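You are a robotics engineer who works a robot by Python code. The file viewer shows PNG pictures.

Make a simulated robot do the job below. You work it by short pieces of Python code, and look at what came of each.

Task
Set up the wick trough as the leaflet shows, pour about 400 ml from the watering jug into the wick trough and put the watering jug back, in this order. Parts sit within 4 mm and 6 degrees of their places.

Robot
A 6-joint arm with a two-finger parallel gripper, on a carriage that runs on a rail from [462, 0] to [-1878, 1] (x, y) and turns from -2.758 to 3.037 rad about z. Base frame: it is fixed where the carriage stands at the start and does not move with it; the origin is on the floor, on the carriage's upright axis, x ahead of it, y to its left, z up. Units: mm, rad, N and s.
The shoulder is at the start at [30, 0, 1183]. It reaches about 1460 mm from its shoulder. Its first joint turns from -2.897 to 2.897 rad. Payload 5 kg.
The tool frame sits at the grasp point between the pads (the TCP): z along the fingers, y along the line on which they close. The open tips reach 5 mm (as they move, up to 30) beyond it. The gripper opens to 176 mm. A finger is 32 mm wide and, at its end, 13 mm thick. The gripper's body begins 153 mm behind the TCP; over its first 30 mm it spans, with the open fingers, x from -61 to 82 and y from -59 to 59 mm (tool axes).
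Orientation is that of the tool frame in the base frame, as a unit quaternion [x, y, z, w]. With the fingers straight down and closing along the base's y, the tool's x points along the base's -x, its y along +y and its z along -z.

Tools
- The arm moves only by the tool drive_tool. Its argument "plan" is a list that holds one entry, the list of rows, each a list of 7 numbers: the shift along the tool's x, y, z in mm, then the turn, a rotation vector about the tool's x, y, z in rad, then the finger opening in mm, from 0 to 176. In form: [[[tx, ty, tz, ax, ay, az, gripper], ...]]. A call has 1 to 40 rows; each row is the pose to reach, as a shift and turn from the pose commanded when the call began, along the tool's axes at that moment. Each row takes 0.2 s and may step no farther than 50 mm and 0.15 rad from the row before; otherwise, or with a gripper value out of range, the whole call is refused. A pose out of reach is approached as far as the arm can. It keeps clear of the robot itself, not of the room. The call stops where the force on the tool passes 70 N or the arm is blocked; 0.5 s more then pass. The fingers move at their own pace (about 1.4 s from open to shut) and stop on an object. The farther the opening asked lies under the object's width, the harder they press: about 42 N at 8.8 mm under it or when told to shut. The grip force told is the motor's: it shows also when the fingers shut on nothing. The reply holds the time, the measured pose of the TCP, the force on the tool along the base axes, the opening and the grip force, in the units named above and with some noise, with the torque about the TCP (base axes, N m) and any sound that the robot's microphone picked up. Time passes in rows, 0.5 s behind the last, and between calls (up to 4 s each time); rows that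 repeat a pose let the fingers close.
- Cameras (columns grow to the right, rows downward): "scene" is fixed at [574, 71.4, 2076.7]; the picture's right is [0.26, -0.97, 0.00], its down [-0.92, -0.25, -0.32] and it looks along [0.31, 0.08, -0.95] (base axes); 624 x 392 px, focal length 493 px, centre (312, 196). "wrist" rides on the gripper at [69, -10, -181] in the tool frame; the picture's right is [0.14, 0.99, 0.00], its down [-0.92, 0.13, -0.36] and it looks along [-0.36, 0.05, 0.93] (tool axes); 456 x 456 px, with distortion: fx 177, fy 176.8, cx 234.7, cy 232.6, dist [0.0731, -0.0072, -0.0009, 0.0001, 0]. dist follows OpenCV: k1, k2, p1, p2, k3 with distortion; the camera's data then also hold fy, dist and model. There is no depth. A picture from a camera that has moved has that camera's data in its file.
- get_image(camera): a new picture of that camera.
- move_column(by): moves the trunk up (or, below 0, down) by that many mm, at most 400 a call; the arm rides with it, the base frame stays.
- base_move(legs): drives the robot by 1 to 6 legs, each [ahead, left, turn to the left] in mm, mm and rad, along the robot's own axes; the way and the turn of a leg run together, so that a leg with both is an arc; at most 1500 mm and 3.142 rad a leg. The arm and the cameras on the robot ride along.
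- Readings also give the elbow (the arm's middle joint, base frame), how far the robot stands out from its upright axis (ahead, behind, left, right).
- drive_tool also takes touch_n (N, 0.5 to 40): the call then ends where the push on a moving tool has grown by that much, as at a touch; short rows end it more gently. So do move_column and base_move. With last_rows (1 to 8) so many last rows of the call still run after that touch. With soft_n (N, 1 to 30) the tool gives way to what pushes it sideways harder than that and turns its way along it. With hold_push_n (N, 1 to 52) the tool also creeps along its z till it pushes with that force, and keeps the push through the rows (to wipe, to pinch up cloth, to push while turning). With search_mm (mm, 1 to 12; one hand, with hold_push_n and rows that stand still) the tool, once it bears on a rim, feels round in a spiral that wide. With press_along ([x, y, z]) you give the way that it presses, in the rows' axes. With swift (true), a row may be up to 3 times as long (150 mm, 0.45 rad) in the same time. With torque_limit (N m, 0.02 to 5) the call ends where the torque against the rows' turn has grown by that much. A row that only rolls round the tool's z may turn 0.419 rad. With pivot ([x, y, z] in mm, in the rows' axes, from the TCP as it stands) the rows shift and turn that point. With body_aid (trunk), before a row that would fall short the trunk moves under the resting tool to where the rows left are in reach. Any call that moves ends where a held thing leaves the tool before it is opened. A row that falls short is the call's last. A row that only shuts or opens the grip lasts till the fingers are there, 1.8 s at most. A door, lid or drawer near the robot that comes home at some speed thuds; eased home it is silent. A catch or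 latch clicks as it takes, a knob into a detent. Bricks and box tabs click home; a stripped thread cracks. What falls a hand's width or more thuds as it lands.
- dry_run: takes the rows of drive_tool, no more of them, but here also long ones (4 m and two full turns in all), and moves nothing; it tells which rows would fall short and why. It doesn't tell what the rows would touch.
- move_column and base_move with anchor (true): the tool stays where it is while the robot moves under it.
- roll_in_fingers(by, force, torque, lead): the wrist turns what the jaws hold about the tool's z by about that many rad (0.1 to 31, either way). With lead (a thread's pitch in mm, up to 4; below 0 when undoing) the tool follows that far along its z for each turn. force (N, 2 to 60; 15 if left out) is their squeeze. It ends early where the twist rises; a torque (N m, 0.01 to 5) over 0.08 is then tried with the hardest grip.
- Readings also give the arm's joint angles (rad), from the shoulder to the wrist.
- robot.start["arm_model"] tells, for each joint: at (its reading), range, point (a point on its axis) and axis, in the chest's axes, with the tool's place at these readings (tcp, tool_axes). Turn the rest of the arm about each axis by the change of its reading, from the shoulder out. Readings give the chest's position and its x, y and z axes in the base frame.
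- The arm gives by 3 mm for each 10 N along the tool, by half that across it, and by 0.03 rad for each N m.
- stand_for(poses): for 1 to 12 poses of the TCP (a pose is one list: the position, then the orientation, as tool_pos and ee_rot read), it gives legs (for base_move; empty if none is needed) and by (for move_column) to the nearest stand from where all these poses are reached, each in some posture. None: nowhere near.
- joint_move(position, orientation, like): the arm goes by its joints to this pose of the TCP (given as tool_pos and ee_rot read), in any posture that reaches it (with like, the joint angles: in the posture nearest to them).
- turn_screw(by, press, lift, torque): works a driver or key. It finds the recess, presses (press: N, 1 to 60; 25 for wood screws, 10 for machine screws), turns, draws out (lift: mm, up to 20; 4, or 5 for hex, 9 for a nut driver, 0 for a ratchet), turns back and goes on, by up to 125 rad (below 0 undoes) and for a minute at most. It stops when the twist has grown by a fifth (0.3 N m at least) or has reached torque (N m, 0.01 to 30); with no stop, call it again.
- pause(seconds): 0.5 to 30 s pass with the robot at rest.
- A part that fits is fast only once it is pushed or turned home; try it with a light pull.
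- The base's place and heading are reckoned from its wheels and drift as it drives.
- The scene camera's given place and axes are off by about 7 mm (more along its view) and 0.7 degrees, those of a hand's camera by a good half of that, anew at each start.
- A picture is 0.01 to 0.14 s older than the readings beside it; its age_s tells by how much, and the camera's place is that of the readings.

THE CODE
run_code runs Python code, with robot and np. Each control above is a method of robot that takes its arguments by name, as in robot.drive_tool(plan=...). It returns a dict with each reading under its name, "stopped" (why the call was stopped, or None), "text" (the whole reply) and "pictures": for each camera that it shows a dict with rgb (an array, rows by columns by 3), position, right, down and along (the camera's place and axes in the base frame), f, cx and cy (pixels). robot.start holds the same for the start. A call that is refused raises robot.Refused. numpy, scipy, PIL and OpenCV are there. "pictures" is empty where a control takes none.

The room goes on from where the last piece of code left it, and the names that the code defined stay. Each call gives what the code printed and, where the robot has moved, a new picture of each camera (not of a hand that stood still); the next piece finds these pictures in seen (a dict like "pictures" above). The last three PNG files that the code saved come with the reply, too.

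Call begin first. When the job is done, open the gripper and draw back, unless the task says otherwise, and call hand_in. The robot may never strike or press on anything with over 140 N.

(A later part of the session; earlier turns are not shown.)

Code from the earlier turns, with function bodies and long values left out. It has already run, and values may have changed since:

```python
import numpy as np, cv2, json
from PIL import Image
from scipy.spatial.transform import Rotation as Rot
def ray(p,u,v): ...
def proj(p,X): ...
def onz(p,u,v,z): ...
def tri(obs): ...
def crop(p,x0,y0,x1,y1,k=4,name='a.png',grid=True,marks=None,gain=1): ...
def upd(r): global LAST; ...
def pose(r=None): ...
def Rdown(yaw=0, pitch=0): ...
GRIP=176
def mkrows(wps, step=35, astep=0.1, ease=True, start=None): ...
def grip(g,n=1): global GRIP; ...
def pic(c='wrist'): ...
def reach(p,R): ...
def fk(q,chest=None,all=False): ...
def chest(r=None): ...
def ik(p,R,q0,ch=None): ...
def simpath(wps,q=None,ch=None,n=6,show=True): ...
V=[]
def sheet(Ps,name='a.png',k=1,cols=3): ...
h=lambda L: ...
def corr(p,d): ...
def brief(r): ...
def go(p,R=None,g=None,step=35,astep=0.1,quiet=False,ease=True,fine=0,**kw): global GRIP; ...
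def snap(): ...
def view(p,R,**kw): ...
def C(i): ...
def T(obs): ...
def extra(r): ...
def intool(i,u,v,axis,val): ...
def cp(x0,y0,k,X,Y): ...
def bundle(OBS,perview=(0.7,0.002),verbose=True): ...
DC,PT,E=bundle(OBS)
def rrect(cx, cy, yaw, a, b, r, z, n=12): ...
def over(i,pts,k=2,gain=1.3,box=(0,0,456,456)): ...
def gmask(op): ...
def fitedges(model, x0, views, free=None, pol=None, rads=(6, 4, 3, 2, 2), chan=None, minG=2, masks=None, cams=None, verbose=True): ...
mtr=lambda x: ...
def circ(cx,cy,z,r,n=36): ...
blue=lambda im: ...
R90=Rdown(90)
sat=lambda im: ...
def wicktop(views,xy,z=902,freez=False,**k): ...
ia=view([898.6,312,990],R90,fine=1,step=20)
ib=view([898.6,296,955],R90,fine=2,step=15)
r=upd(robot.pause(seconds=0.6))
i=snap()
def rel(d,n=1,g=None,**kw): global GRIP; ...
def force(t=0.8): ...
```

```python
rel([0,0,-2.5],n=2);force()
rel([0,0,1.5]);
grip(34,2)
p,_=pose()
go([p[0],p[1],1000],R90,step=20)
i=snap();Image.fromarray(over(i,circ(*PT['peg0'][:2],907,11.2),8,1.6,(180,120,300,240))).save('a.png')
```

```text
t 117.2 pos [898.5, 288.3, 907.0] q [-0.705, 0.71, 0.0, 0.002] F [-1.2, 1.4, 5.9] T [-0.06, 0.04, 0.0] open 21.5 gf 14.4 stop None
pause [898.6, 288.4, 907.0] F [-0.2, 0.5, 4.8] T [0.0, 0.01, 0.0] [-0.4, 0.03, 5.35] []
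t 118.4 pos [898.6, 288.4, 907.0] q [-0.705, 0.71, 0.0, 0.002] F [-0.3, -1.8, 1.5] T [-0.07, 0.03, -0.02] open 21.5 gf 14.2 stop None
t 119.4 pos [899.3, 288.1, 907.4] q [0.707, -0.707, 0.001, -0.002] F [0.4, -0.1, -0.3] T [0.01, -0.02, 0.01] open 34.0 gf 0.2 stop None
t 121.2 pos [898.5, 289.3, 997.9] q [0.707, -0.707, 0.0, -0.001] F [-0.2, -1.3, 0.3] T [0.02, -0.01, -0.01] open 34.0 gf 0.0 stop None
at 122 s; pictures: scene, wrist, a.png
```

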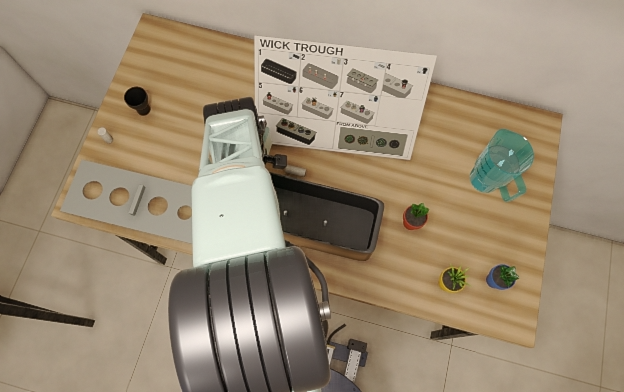

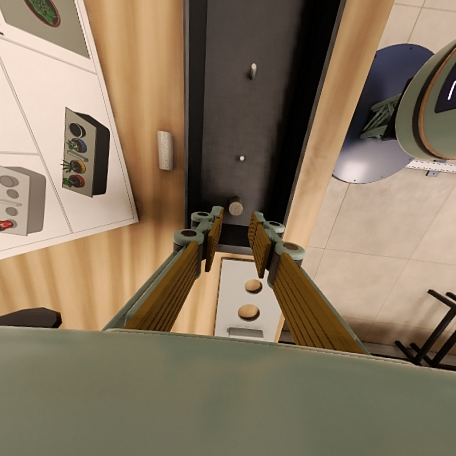

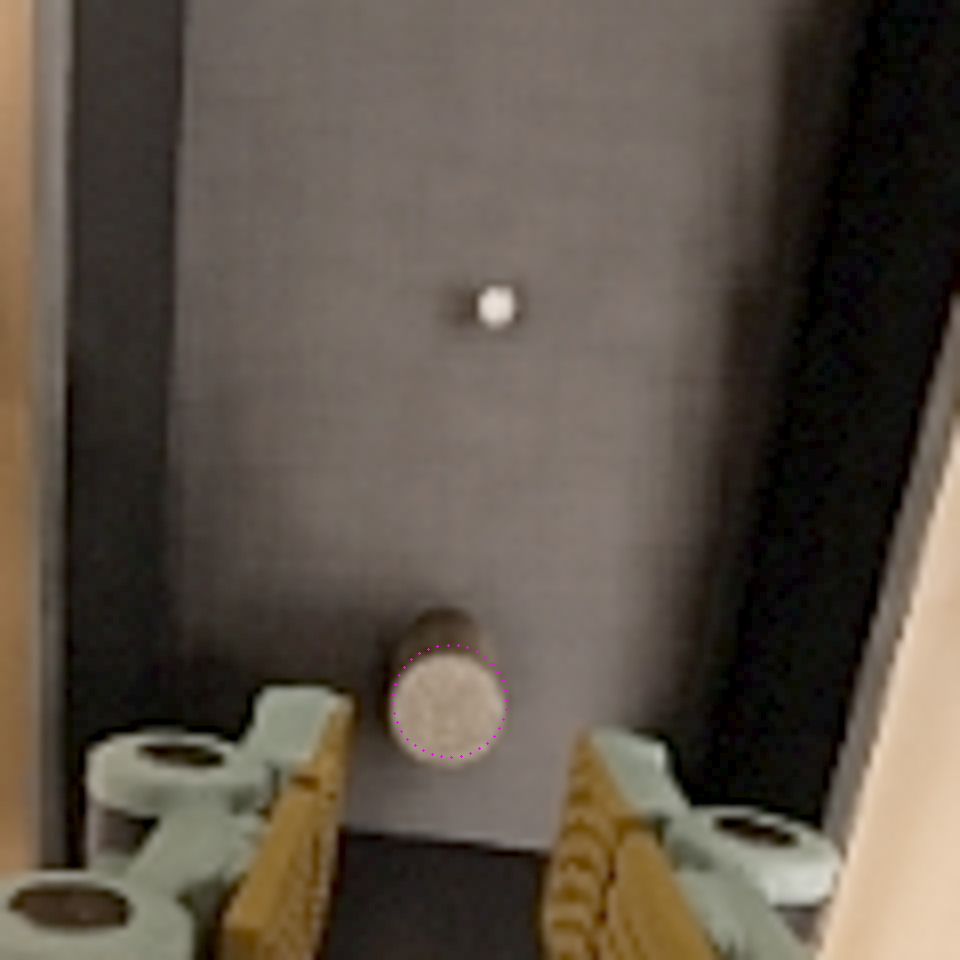

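```python
go([898.6,289,1030],R90,quiet=True)
go([977.5,735.4,1020],R90,g=50)
i=view([978,736,945],R90,fine=2,step=20)
Image.fromarray(over(i,circ(977.5,735.4,902,11.2),10,1.2,(200,180,275,260))).save('a.png')
```

```text
t 125.8 pos [979.1, 734.0, 1023.0] q [0.708, -0.706, 0.001, 0.004] F [-0.2, 0.3, 0.2] T [-0.01, 0.02, 0.0] open 50.1 gf 0.1 stop None
view 23 [976.9 736.  944.3]
at 129 s; pictures: scene, wrist, a.png
```

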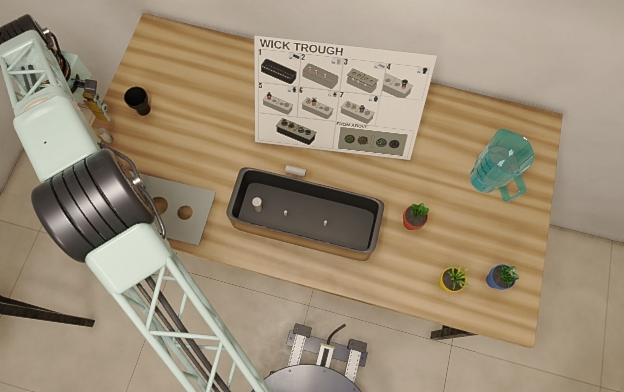

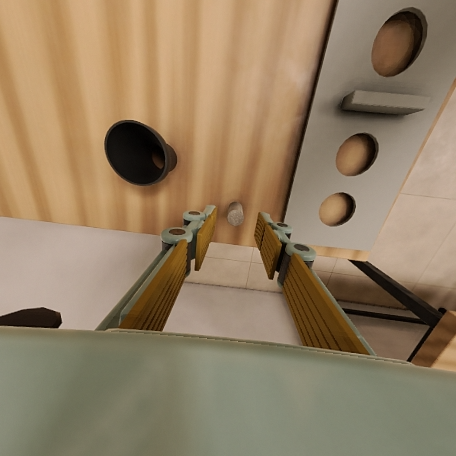

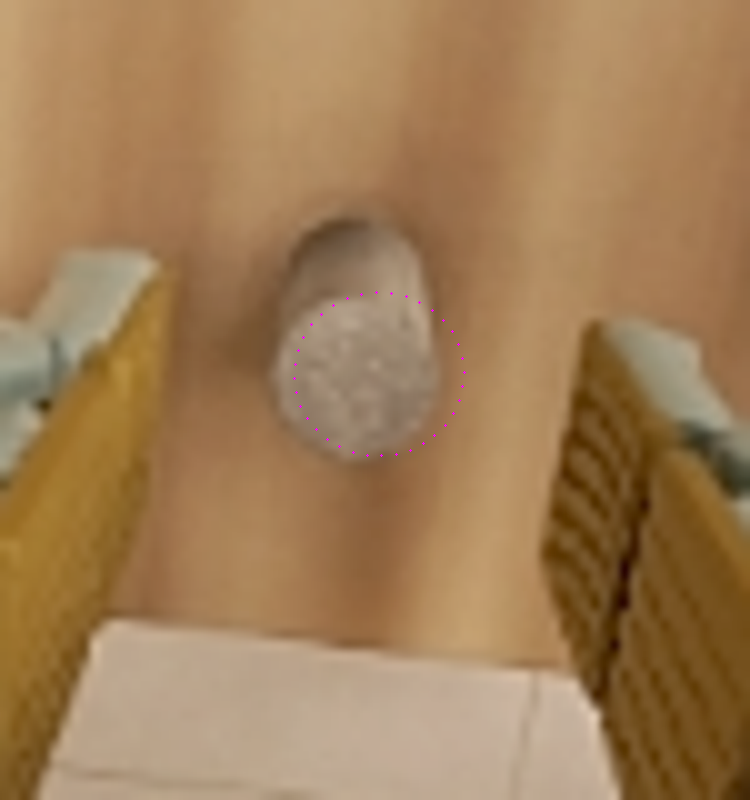

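```python
w=onz(C(i),235.2,217.3,902);print(w)
i=view([w[0],w[1],902],R90,g=44,fine=2,step=15)
grip(18,3)
i3=snap()
sheet([crop(V[k],200,180,275,260,10,None,gain=1.2) for k in (i,i3)],'a.png',1,2)
```

```text
[980.362 736.121 902.   ]
view 24 [979.9 734.7 902. ]
t 133.5 pos [979.9, 734.7, 902.0] q [0.707, -0.707, 0.001, 0.002] F [-0.1, -0.1, 0.2] T [0.01, -0.01, -0.02] open 22.0 gf 11.3 stop None
at 134 s; pictures: scene, wrist, a.png
```

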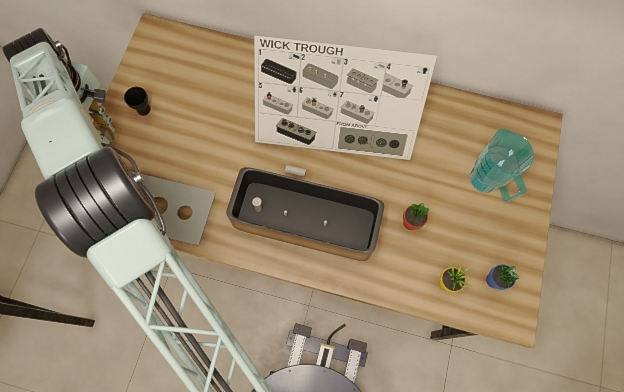

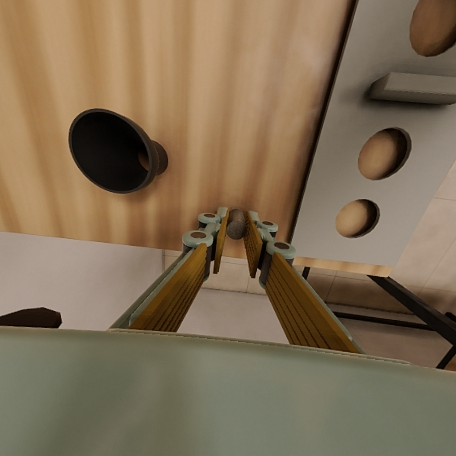

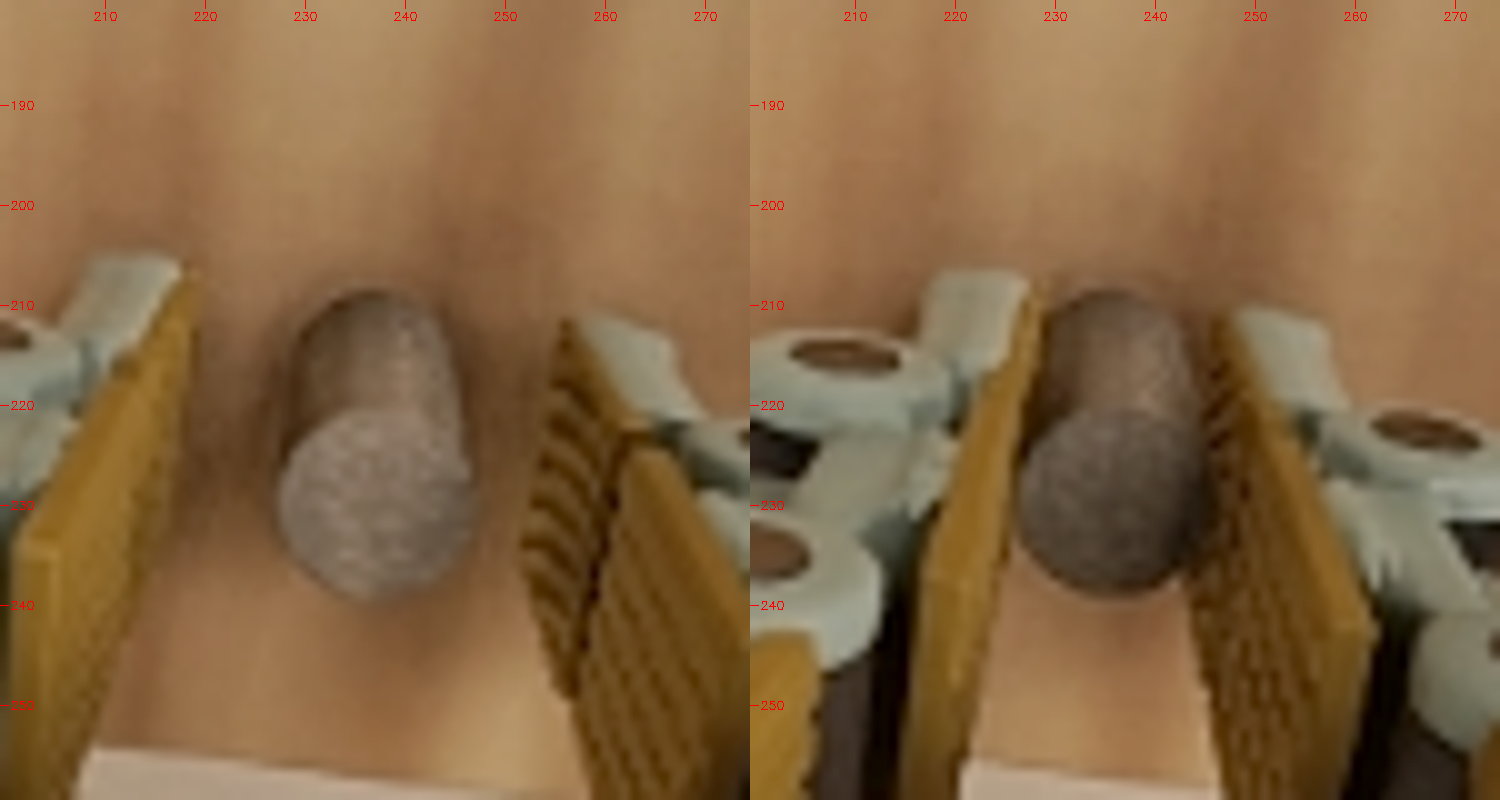

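```python
go([980,734.7,1040],R90,step=25,quiet=True)
go([899.5,214,1040],R90,quiet=True)
i=view([899.5,214,946],R90,fine=2,step=20)
Image.fromarray(over(i,np.vstack([circ(*PT['peg%d'%j],3.3,10) for j in range(3)]),7,1.6,(180,100,300,250))).save('a.png')
r=go([899.5,214,903],R90,step=2.5,ease=False,touch_n=5);force()
```

```text
view 26 [899.6 212.8 945.9]
t 146.9 pos [899.5, 214.5, 917.2] q [0.708, -0.706, 0.001, 0.0] F [2.2, 0.2, 0.3] T [0.0, -0.04, -0.04] open 22.0 gf 11.3 stop stopped in row 14: the force on the tool changed by as much as was asked; the commanded pose now lies on the row's line, as far along as the tool got
    stopped in row 14: the force on the tool changed by as much as was asked; the commanded pose now lies on the row's line, as far along as the tool got
pause [899.4, 214.5, 917.3] F [3.4, 0.9, -1.1] T [0.03, -0.1, -0.02] [3.25, 0.33, -0.57] []
at 148 s; pictures: scene, wrist, a.png
```

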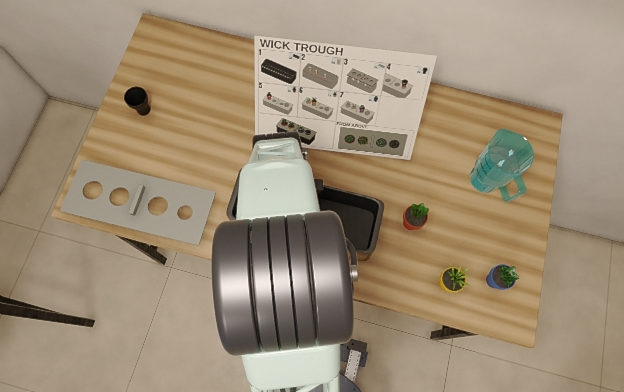

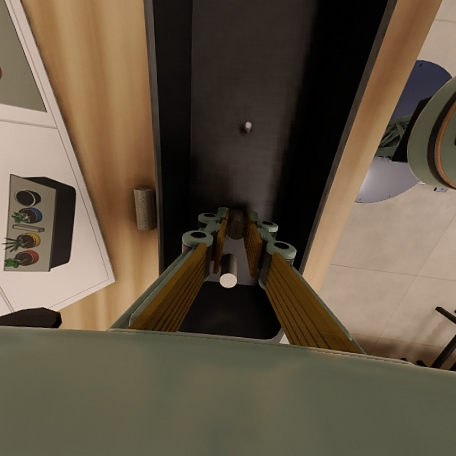

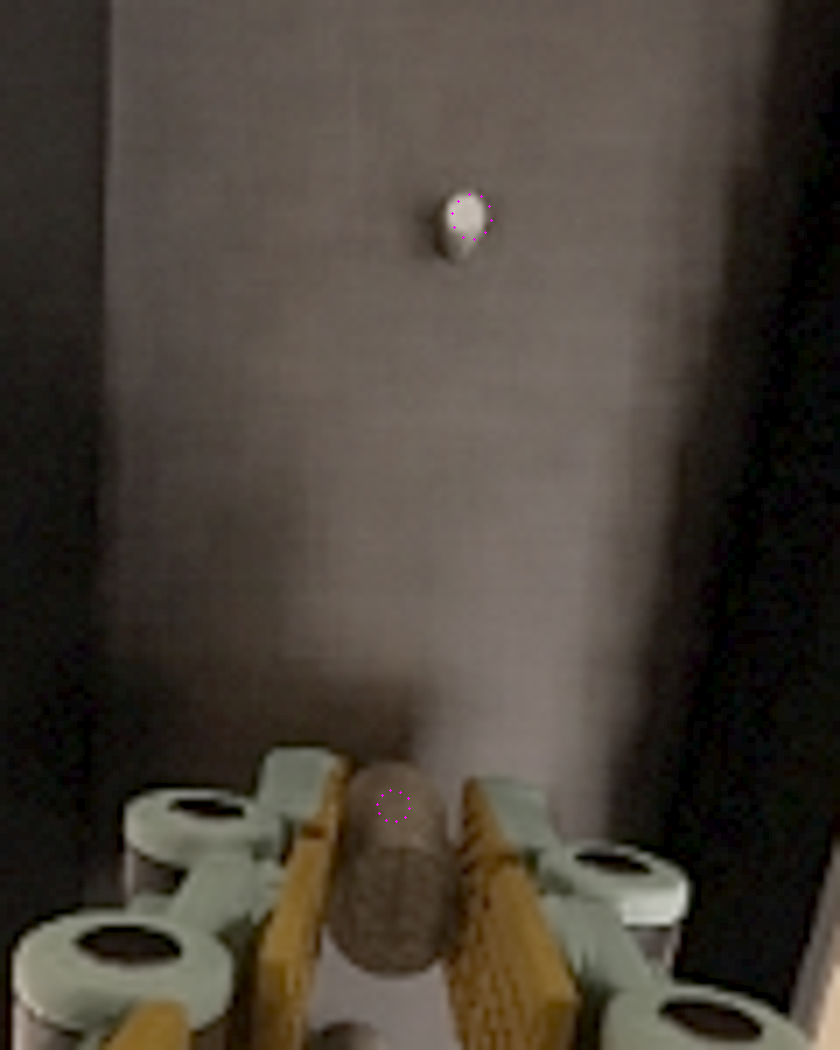

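```python
rel([0.7,0,0]);force()
rel([0,0,-14],n=10,touch_n=5);force()
```

```text
t 147.9 pos [899.4, 214.5, 917.3] q [0.708, -0.706, 0.001, -0.001] F [3.4, 0.6, 0.1] T [0.03, -0.11, 0.0] open 22.0 gf 10.9 stop None
pause [899.4, 214.5, 917.4] F [3.3, 0.0, -0.5] T [0.05, -0.11, 0.02] [3.2, 0.42, -0.33] []
t 151.0 pos [899.6, 214.1, 906.6] q [0.708, -0.706, 0.0, 0.001] F [0.8, -0.4, 0.3] T [0.0, -0.01, 0.01] open 22.0 gf 11.0 stop stopped in row 9: the force on the tool changed by as much as was asked; the commanded pose now lies on the row's line, as far along as the tool got
    stopped in row 9: the force on the tool changed by as much as was asked; the commanded pose now lies on the row's line, as far along as the tool got
pause [899.3, 213.9, 906.7] F [2.7, 0.0, -0.6] T [-0.02, -0.07, 0.0] [2.09, 0.24, 0.21] []
at 152 s; pictures: scene, wrist
```

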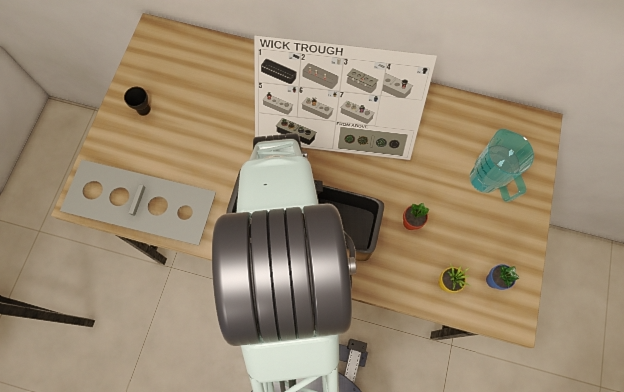

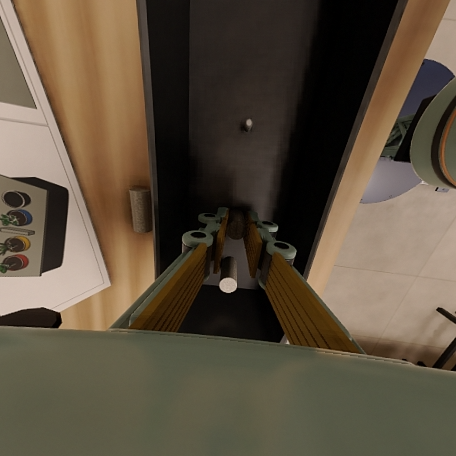

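```python
grip(34,2)
p,_=pose()
go([p[0],p[1],1020],R90,step=20,quiet=True)
iA=snap()
go([1010,224,1020],Rdown(1.5),g=85,quiet=True)
i=view([1020.4,224,930],Rdown(1.5),fine=1,step=20)
def cyl(a,b,r,n=16):
    a=np.array(a,float);b=np.array(b,float);w=(b-a)/np.linalg.norm(b-a);u=np.cross(w,[0.01,0.02,1]);u/=np.linalg.norm(u);v=np.cross(w,u)
    t=np.arange(n)*2*np.pi/n;c=r*(np.outer(np.cos(t),u)+np.outer(np.sin(t),v));return np.vstack([a+c,b+c])
sheet([over(i,cyl([1019.7,251,858],[1021.1,196,858],11.2),7,1.3,(175,150,305,270)),over(iA,np.vstack([circ(*PT['peg%d'%j][:2],907,11.2) for j in range(2)]),7,1.6,(175,150,305,270))],'a.png',1,2)
```

```text
t 152.6 pos [899.2, 213.9, 906.6] q [0.707, -0.707, -0.002, 0.003] F [-0.1, -0.2, 0.7] T [0.01, -0.01, 0.0] open 33.3 gf 0.1 stop None
view 28 [1021.9  224.3  929.4]
at 162 s; pictures: scene, wrist, a.png
```

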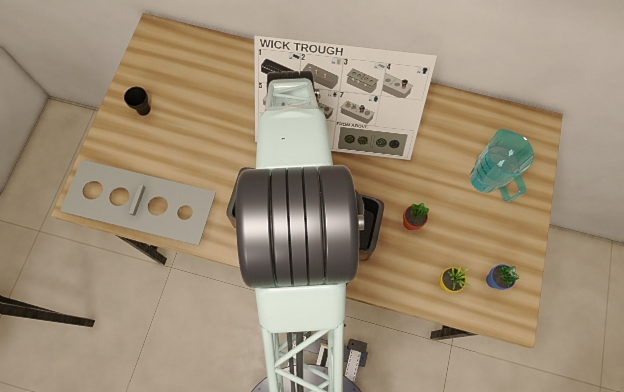

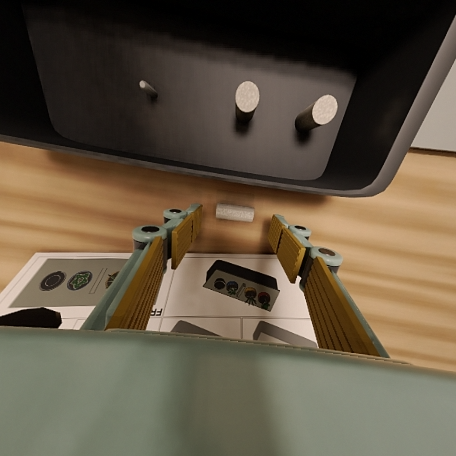

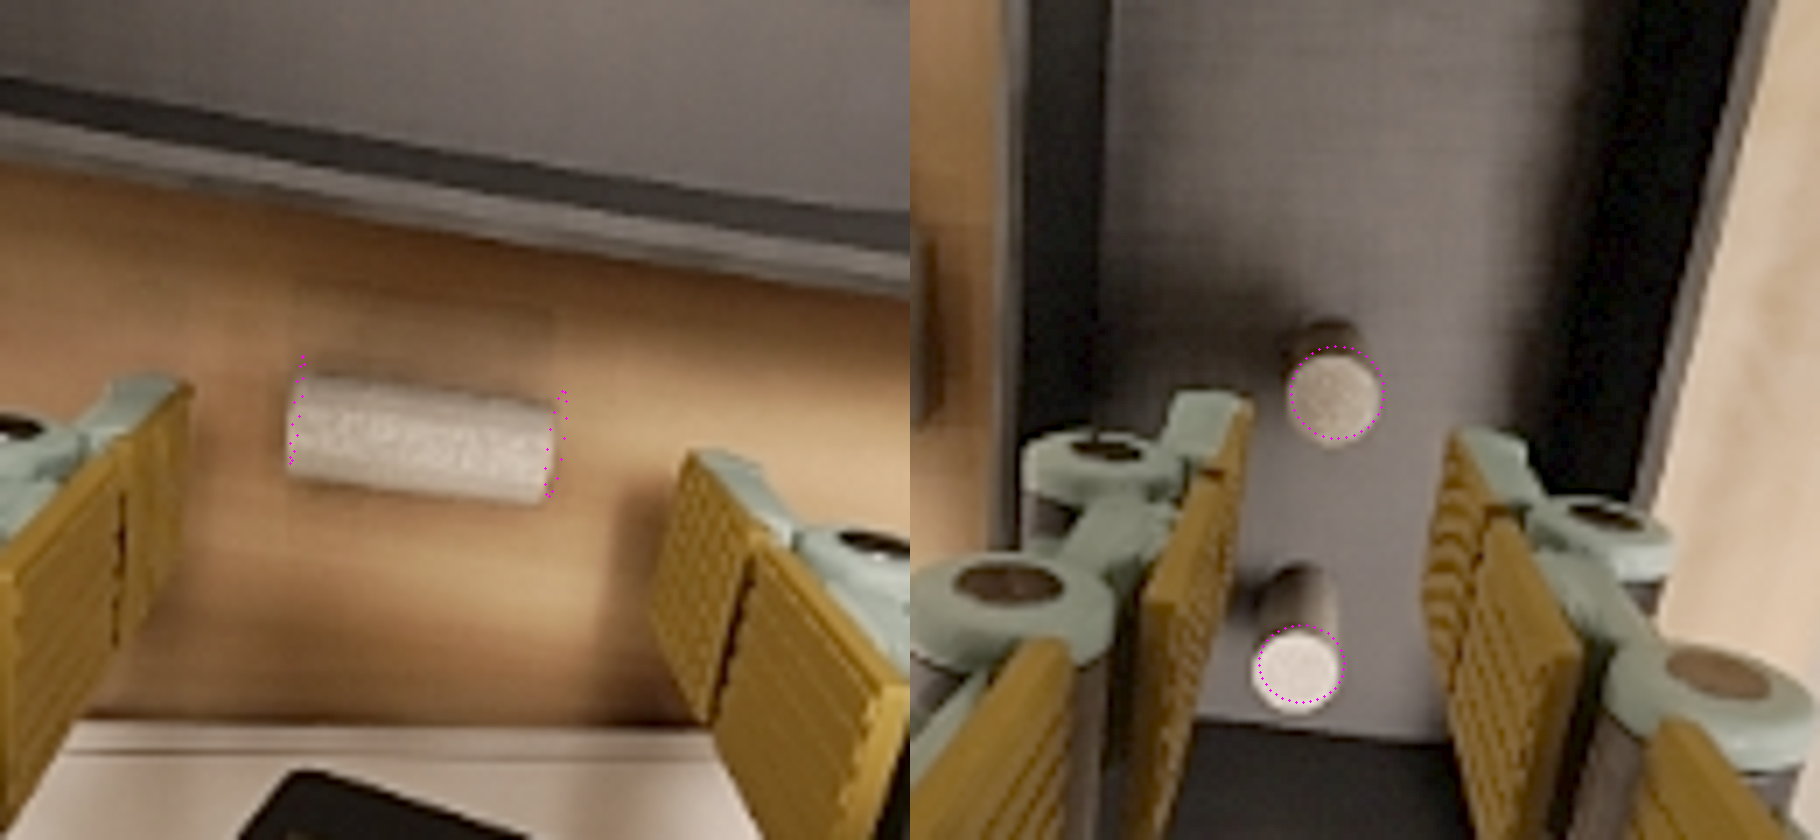

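```python
a=onz(C(i),*cp(175,150,7,293,425),858);b=onz(C(i),*cp(175,150,7,548,452),858);print(a,b)
c=(a+b)/2;yw=np.degrees(np.arctan2(-(b-a)[0],(b-a)[1]));print(c,yw)
go([c[0],c[1],895],Rdown(yw),g=76,fine=1,step=15)
go([c[0],c[1],880.5],Rdown(yw),step=4,ease=False,touch_n=4)
grip(51,3)
i=snap();crop(V[i],175,150,305,270,7,'a.png')
```

```text
[1024.444  195.499  858.   ] [1021.605  249.691  858.   ]
[1023.024  222.595  858.   ] 2.9992769750445833
t 163.7 pos [1022.6, 222.3, 895.9] q [-0.026, 1.0, -0.001, -0.001] F [0.2, -0.6, -0.5] T [0.0, 0.0, 0.02] open 75.6 gf 0.0 stop None
t 164.9 pos [1022.9, 224.2, 880.4] q [-0.026, 1.0, 0.005, 0.002] F [-0.2, 0.0, -0.4] T [-0.02, 0.0, 0.0] open 75.6 gf 0.0 stop None
t 166.1 pos [1022.8, 224.0, 880.9] q [-0.026, 1.0, 0.005, 0.002] F [-0.3, 0.1, 0.1] T [-0.05, 0.04, -0.02] open 53.2 gf 8.8 stop None
at 167 s; pictures: scene, wrist, a.png
```

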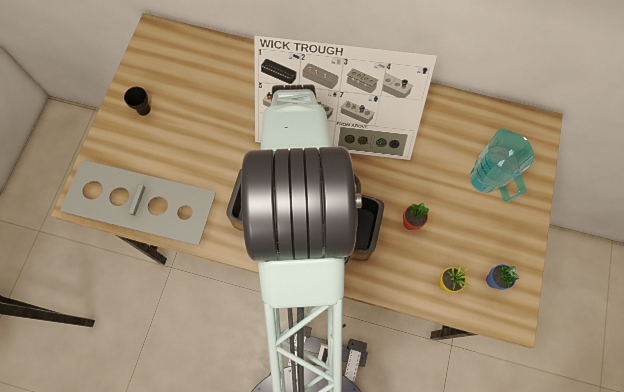

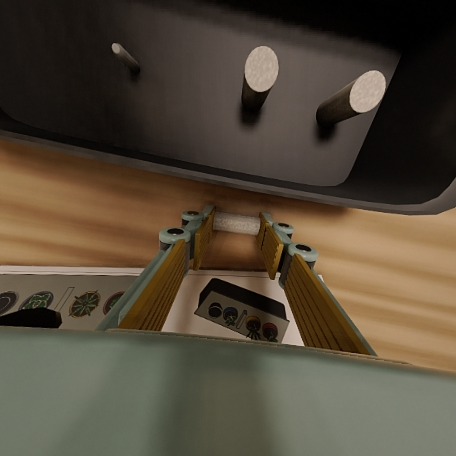

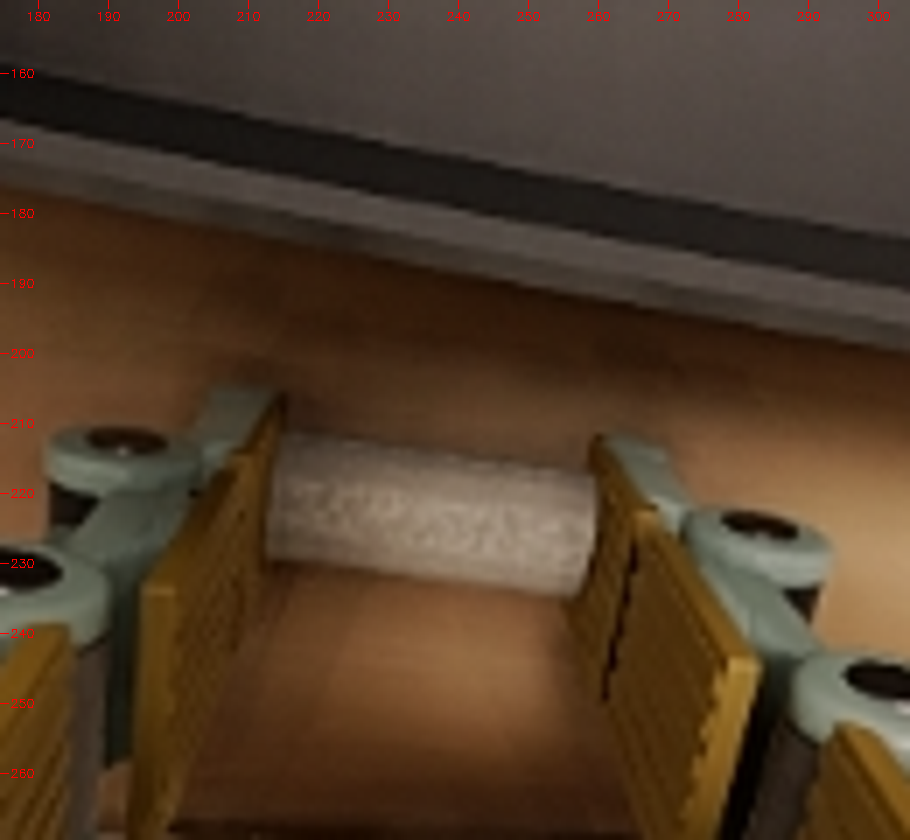

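```python
go([1022.8,224,1020],Rdown(3),step=20,quiet=True)
go([980,630,1020],Rdown(0),quiet=True)
go([980,630,892],Rdown(0),step=25,fine=1)
go([980,630,874],Rdown(0),step=1.5,ease=False,touch_n=2.5);force()
```

```text
t 175.0 pos [979.7, 629.5, 892.8] q [0.0, 1.0, -0.001, 0.0] F [0.0, -0.2, -0.5] T [0.0, 0.01, 0.04] open 53.2 gf 8.0 stop None
t 177.6 pos [978.8, 631.1, 880.6] q [0.0, 1.0, -0.001, 0.0] F [-0.2, 0.0, -0.1] T [0.0, 0.01, -0.01] open 53.2 gf 8.3 stop stopped in row 10: the force on the tool changed by as much as was asked; the commanded pose now lies on the row's line, as far along as the tool got
    stopped in row 10: the force on the tool changed by as much as was asked; the commanded pose now lies on the row's line, as far along as the tool got
pause [980.1, 631.3, 879.5] F [-0.4, -0.8, 0.8] T [-0.03, 0.01, -0.01] [-0.11, 0.33, -0.12] []
at 178 s; pictures: scene, wrist
```

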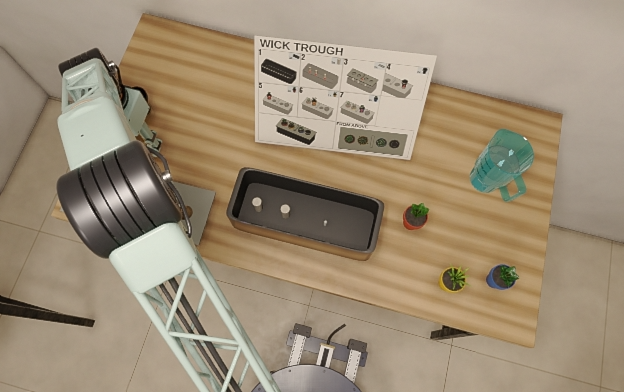

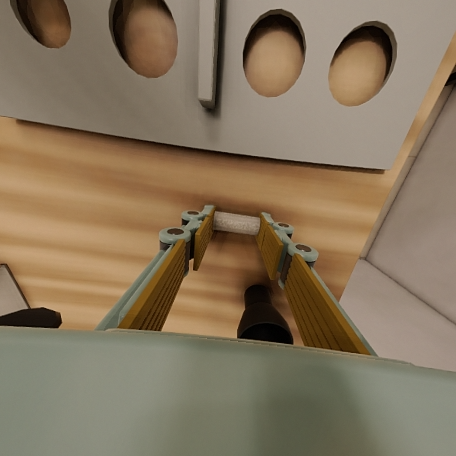

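```python
grip(72,2)
i1=view([980,631,960],Rdown(0),step=15)
Rx=lambda d:Rot.from_euler('x',d,degrees=True)
RA=Rx(45)*R90;RB=Rx(-45)*R90
simpath([([980,631,1020],R90),([980,590,980],RA),([980,612,880],RA),([980,612,1020],RA),([985,500,1040],R90),([985,500,1020],RB),([985,500,900],RB),([985,560,960],RB)],n=12)
go([980,631,1020],R90,g=45,quiet=True)
i2=view([980,580,930],RA,step=20,fine=1)
M=cyl([980,658,857.5],[980,604,857.5],11.2)
sheet([over(i1,M,7,1.3,(175,150,305,270)),over(i2,M,7,1.3,(175,150,305,270))],'a.png',1,2)
```

```text
t 179.2 pos [980.1, 631.2, 879.6] q [0.0, 1.0, 0.002, -0.002] F [0.2, -0.4, 0.3] T [0.0, -0.02, 0.02] open 71.9 gf 0.1 stop None
view 30 [978.  630.7 960.8]
[ 980.  631. 1020.] q [-0.789  0.696  1.335 -0.     1.11  -0.787] err 0.0 margin 0.90 min|q5| 1.02
[980. 590. 980.] q [-0.516  0.6    1.892  1.329  0.689 -2.163] err 0.0 margin 0.67 min|q5| 0.63
[980. 612. 880.] q [-0.542  0.733  1.903  1.527  0.654 -2.388] err 0.0 margin 0.61 min|q5| 0.65
[ 980.  612. 1020.] q [-0.542  0.568  1.842  1.248  0.696 -2.032] err 0.0 margin 0.64 min|q5| 0.66
[ 985.  500. 1040.] q [-0.67   0.561  1.555 -0.     1.026 -0.906] err 0.0 margin 0.74 min|q5| 0.67
[ 985.  500. 1020.] q [-0.862  0.887  1.151 -0.488  1.729 -0.634] err 0.0 margin 0.28 min|q5| 1.08
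[985. 500. 900.] q [-0.862  0.982  1.217 -0.482  1.587 -0.559] err 0.0 margin 0.29 min|q5| 1.59
[985. 560. 960.] q [-0.9    1.012  1.005 -0.468  1.764 -0.612] err 0.0 margin 0.24 min|q5| 1.60
view 31 [982.1 580.3 931.3]
at 189 s; pictures: scene, wrist, a.png
```

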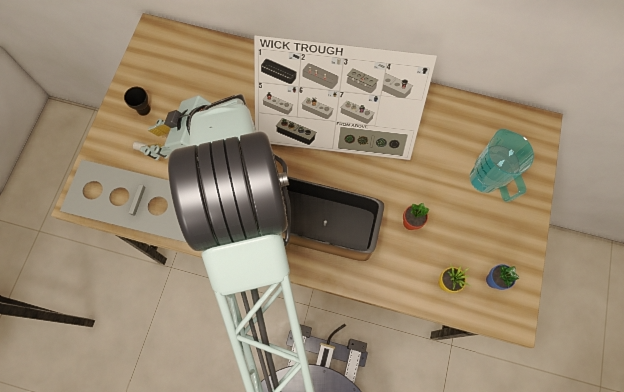

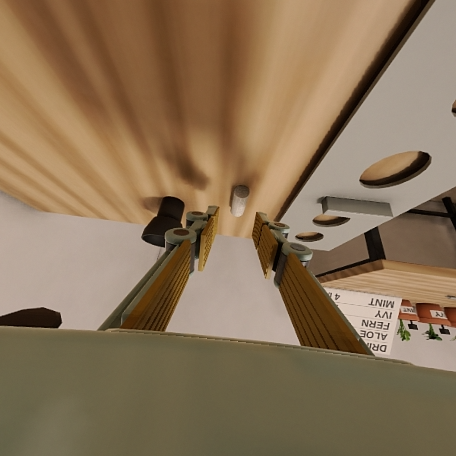

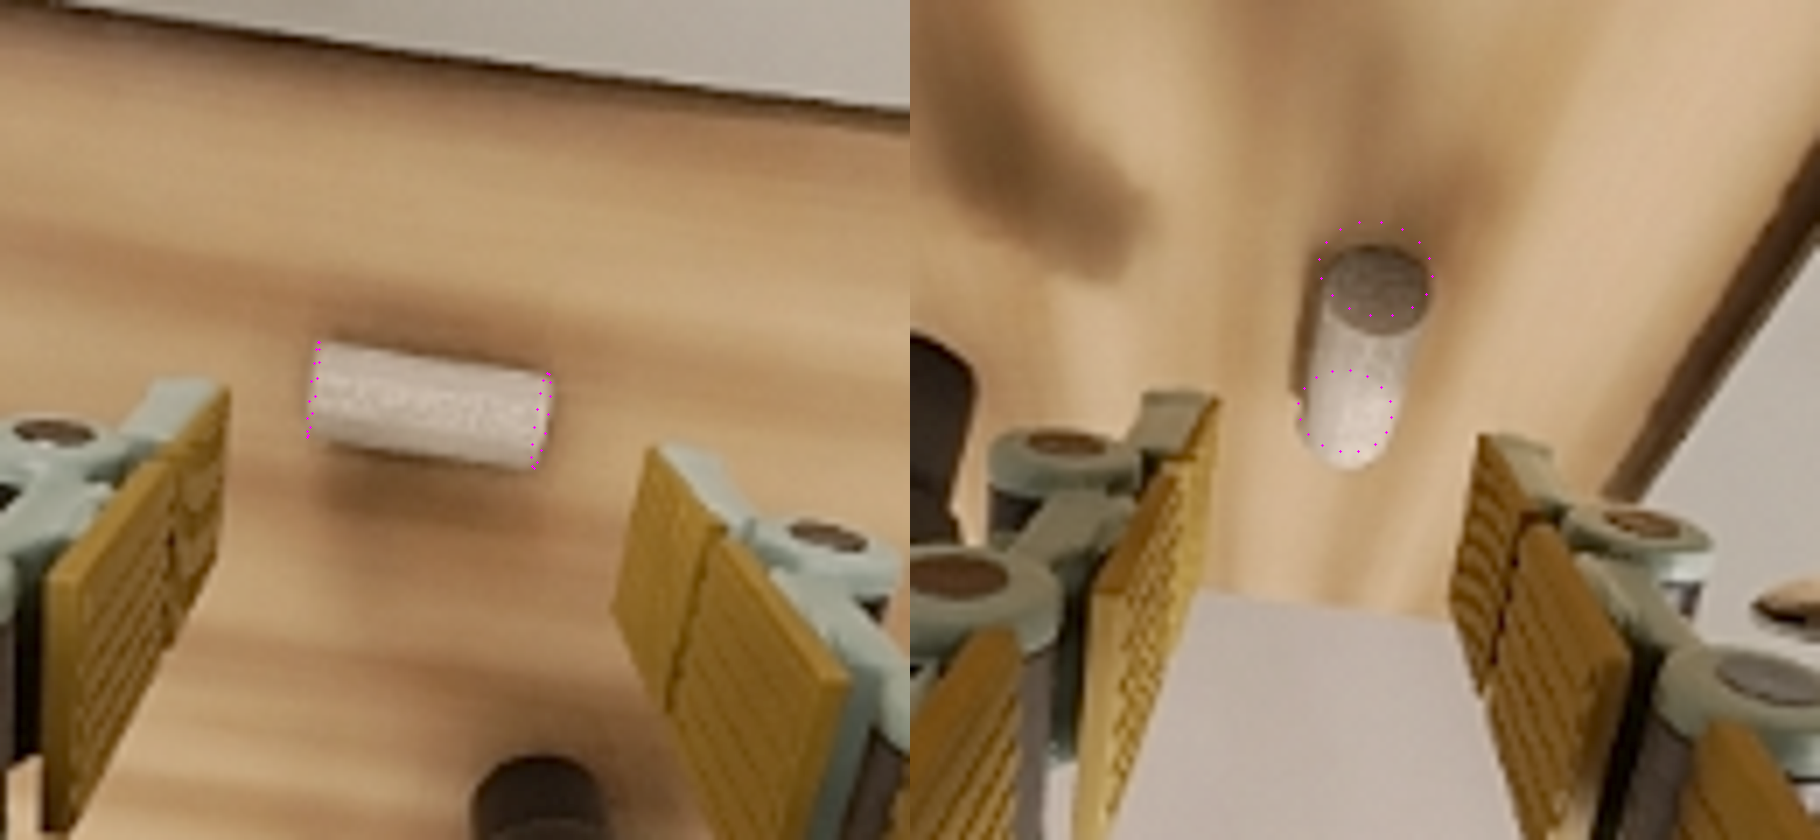

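```python
go([979.7,614,900],RA,step=15,fine=1,g=42)
r=go([979.7,614,872],RA,step=1.5,ease=False,touch_n=2.5);force()
i=snap();crop(V[i],175,150,305,270,7,'a.png')
```

```text
t 191.4 pos [980.2, 615.5, 899.9] q [0.655, -0.651, -0.273, -0.269] F [-0.2, 0.1, -0.9] T [-0.04, -0.03, -0.01] open 41.5 gf 0.1 stop None
t 194.7 pos [978.7, 614.2, 882.4] q [0.654, -0.653, -0.27, -0.269] F [0.2, 0.4, 0.3] T [-0.04, 0.01, 0.0] open 41.5 gf 0.1 stop stopped in row 14: the force on the tool changed by as much as was asked; the commanded pose now lies on the row's line, as far along as the tool got
    stopped in row 14: the force on the tool changed by as much as was asked; the commanded pose now lies on the row's line, as far along as the tool got
pause [978.7, 614.2, 882.4] F [0.7, -0.1, 0.0] T [0.0, -0.02, -0.01] [-0.03, 0.05, 0.27] []
at 196 s; pictures: scene, wrist, a.png
```

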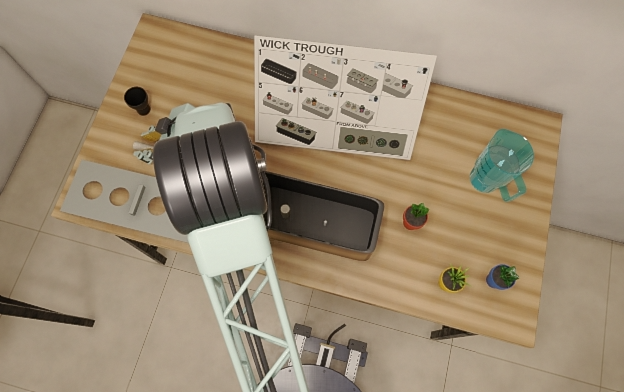

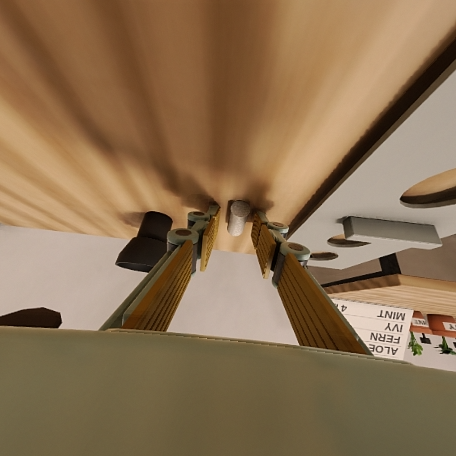

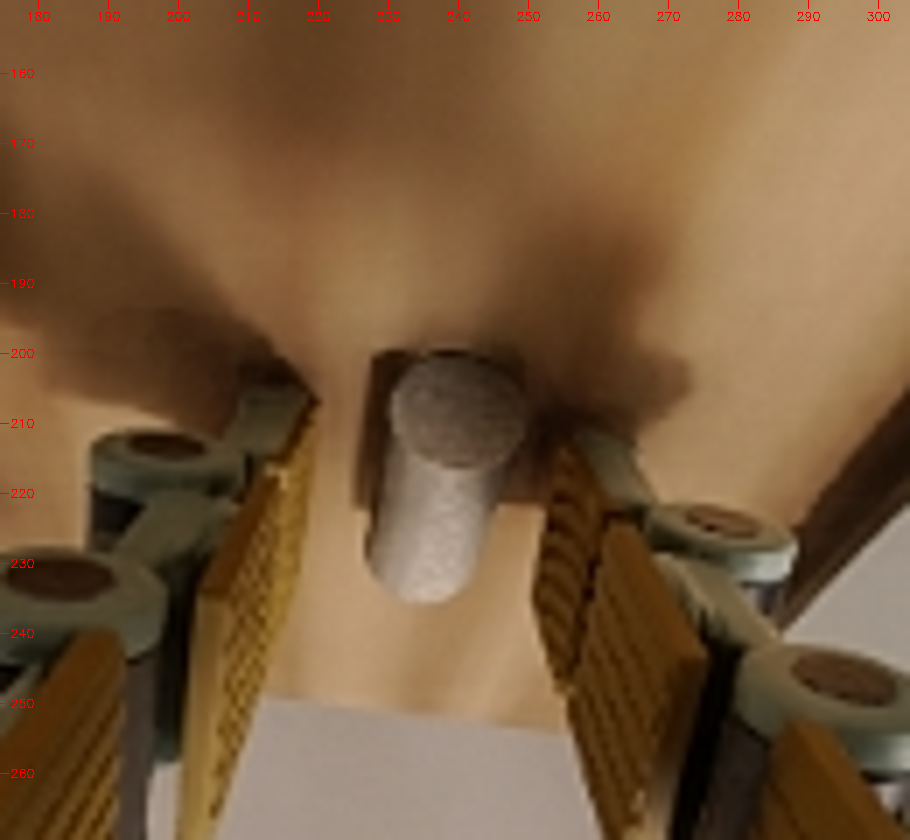

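```python
rel([0,0,1.2])
grip(16.5,3)
ia=snap()
rel([0,0,40],n=5)
ib=snap()
sheet([crop(V[k],195,180,285,260,10,None) for k in (ia,ib)],'a.png',1,2)
```

```text
t 196.4 pos [979.7, 615.5, 883.5] q [0.655, -0.653, -0.269, -0.268] F [0.0, 0.2, 0.5] T [0.0, 0.0, -0.04] open 41.5 gf 0.0 stop None
t 197.6 pos [979.8, 615.6, 883.3] q [0.655, -0.653, -0.269, -0.268] F [0.2, -0.8, -0.3] T [-0.01, 0.0, -0.02] open 21.5 gf 20.0 stop None
t 199.5 pos [979.3, 614.1, 923.4] q [0.655, -0.654, -0.269, -0.268] F [-0.6, -0.2, 0.5] T [-0.04, -0.04, -0.04] open 21.5 gf 20.5 stop None
at 200 s; pictures: scene, wrist, a.png
```

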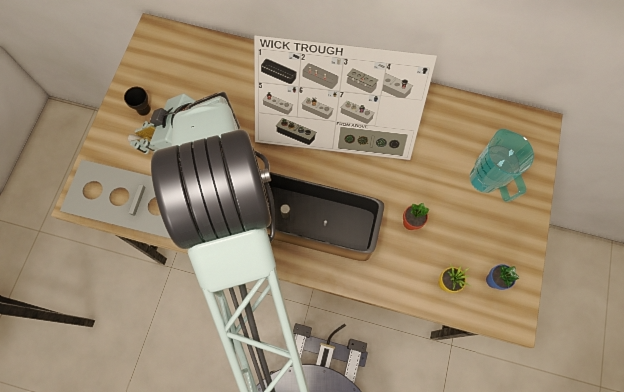

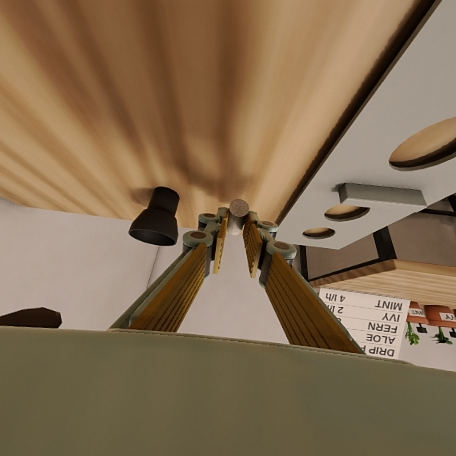

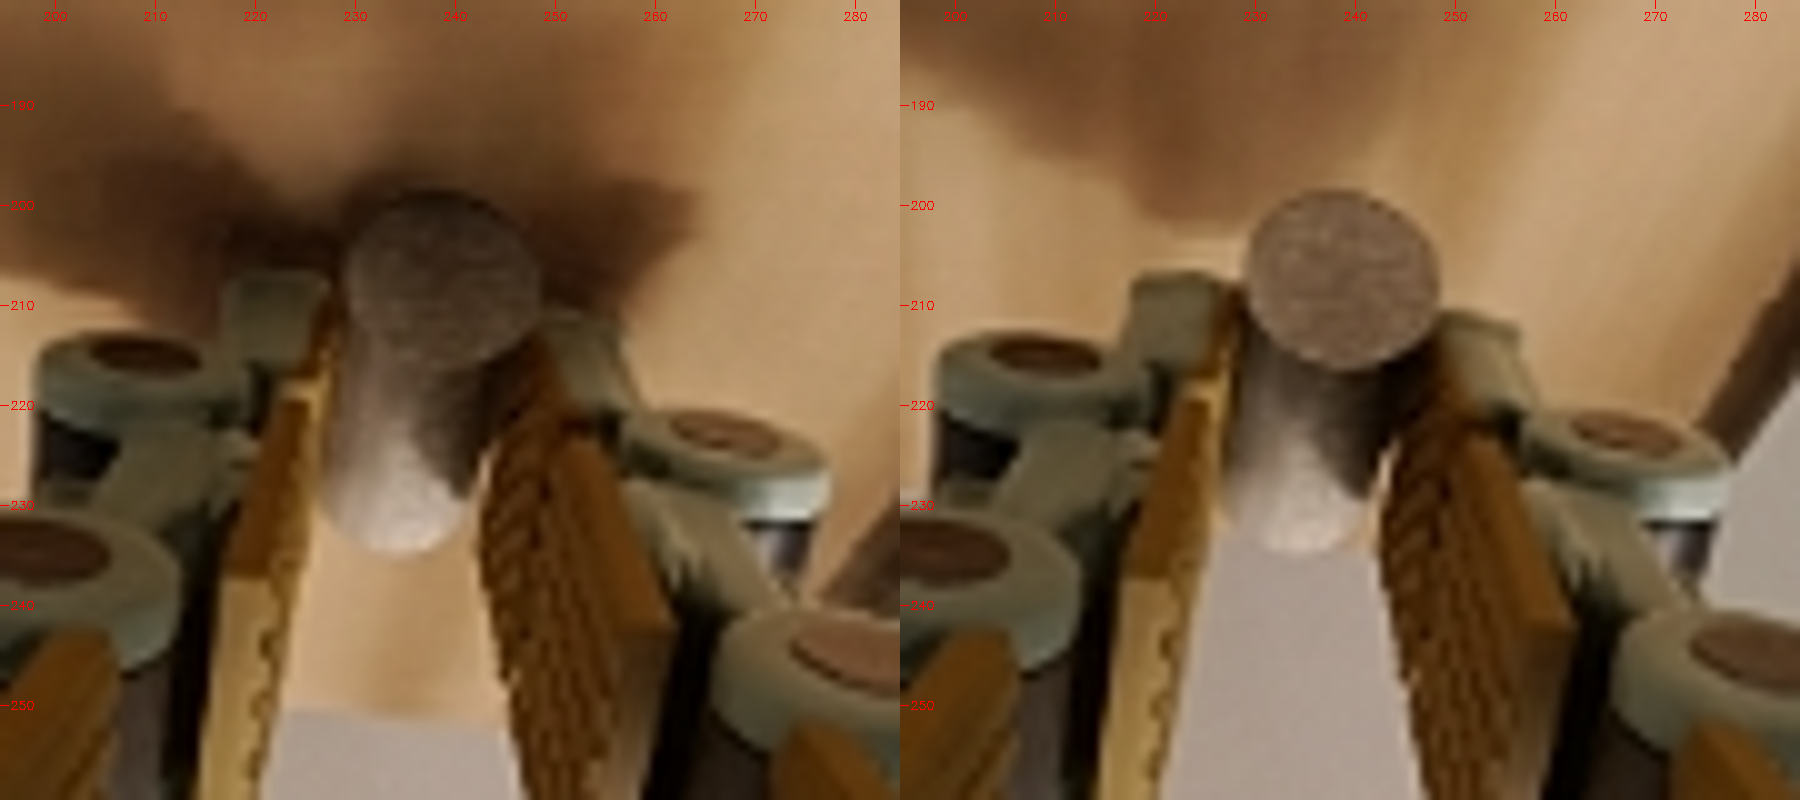

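```python
go([980,600,1010],RA,step=20,quiet=True)
go([985,520,1020],R90,step=20,astep=0.08,quiet=True)
go([985,500,990],RB,step=20,astep=0.08,quiet=True)
i=view([985,500,908],RB,step=15,fine=2)
r=go([985,500,880],RB,step=1.5,ease=False,touch_n=2);force()
ib=snap()
sheet([crop(V[k],195,180,285,260,10,None) for k in (i,ib)],'a.png',1,2)
```

```text
view 35 [985.2 498.1 908.2]
t 214.0 pos [983.1, 499.7, 894.0] q [0.655, -0.652, 0.271, 0.269] F [0.5, 0.7, -0.5] T [-0.01, -0.03, 0.03] open 21.5 gf 20.0 stop stopped in row 12: the force on the tool changed by as much as was asked; the commanded pose now lies on the row's line, as far along as the tool got
    stopped in row 12: the force on the tool changed by as much as was asked; the commanded pose now lies on the row's line, as far along as the tool got
pause [983.1, 499.7, 894.0] F [-0.3, 0.4, 0.6] T [-0.04, 0.01, -0.02] [-0.28, -0.19, 0.07] []
at 215 s; pictures: scene, wrist, a.png
```

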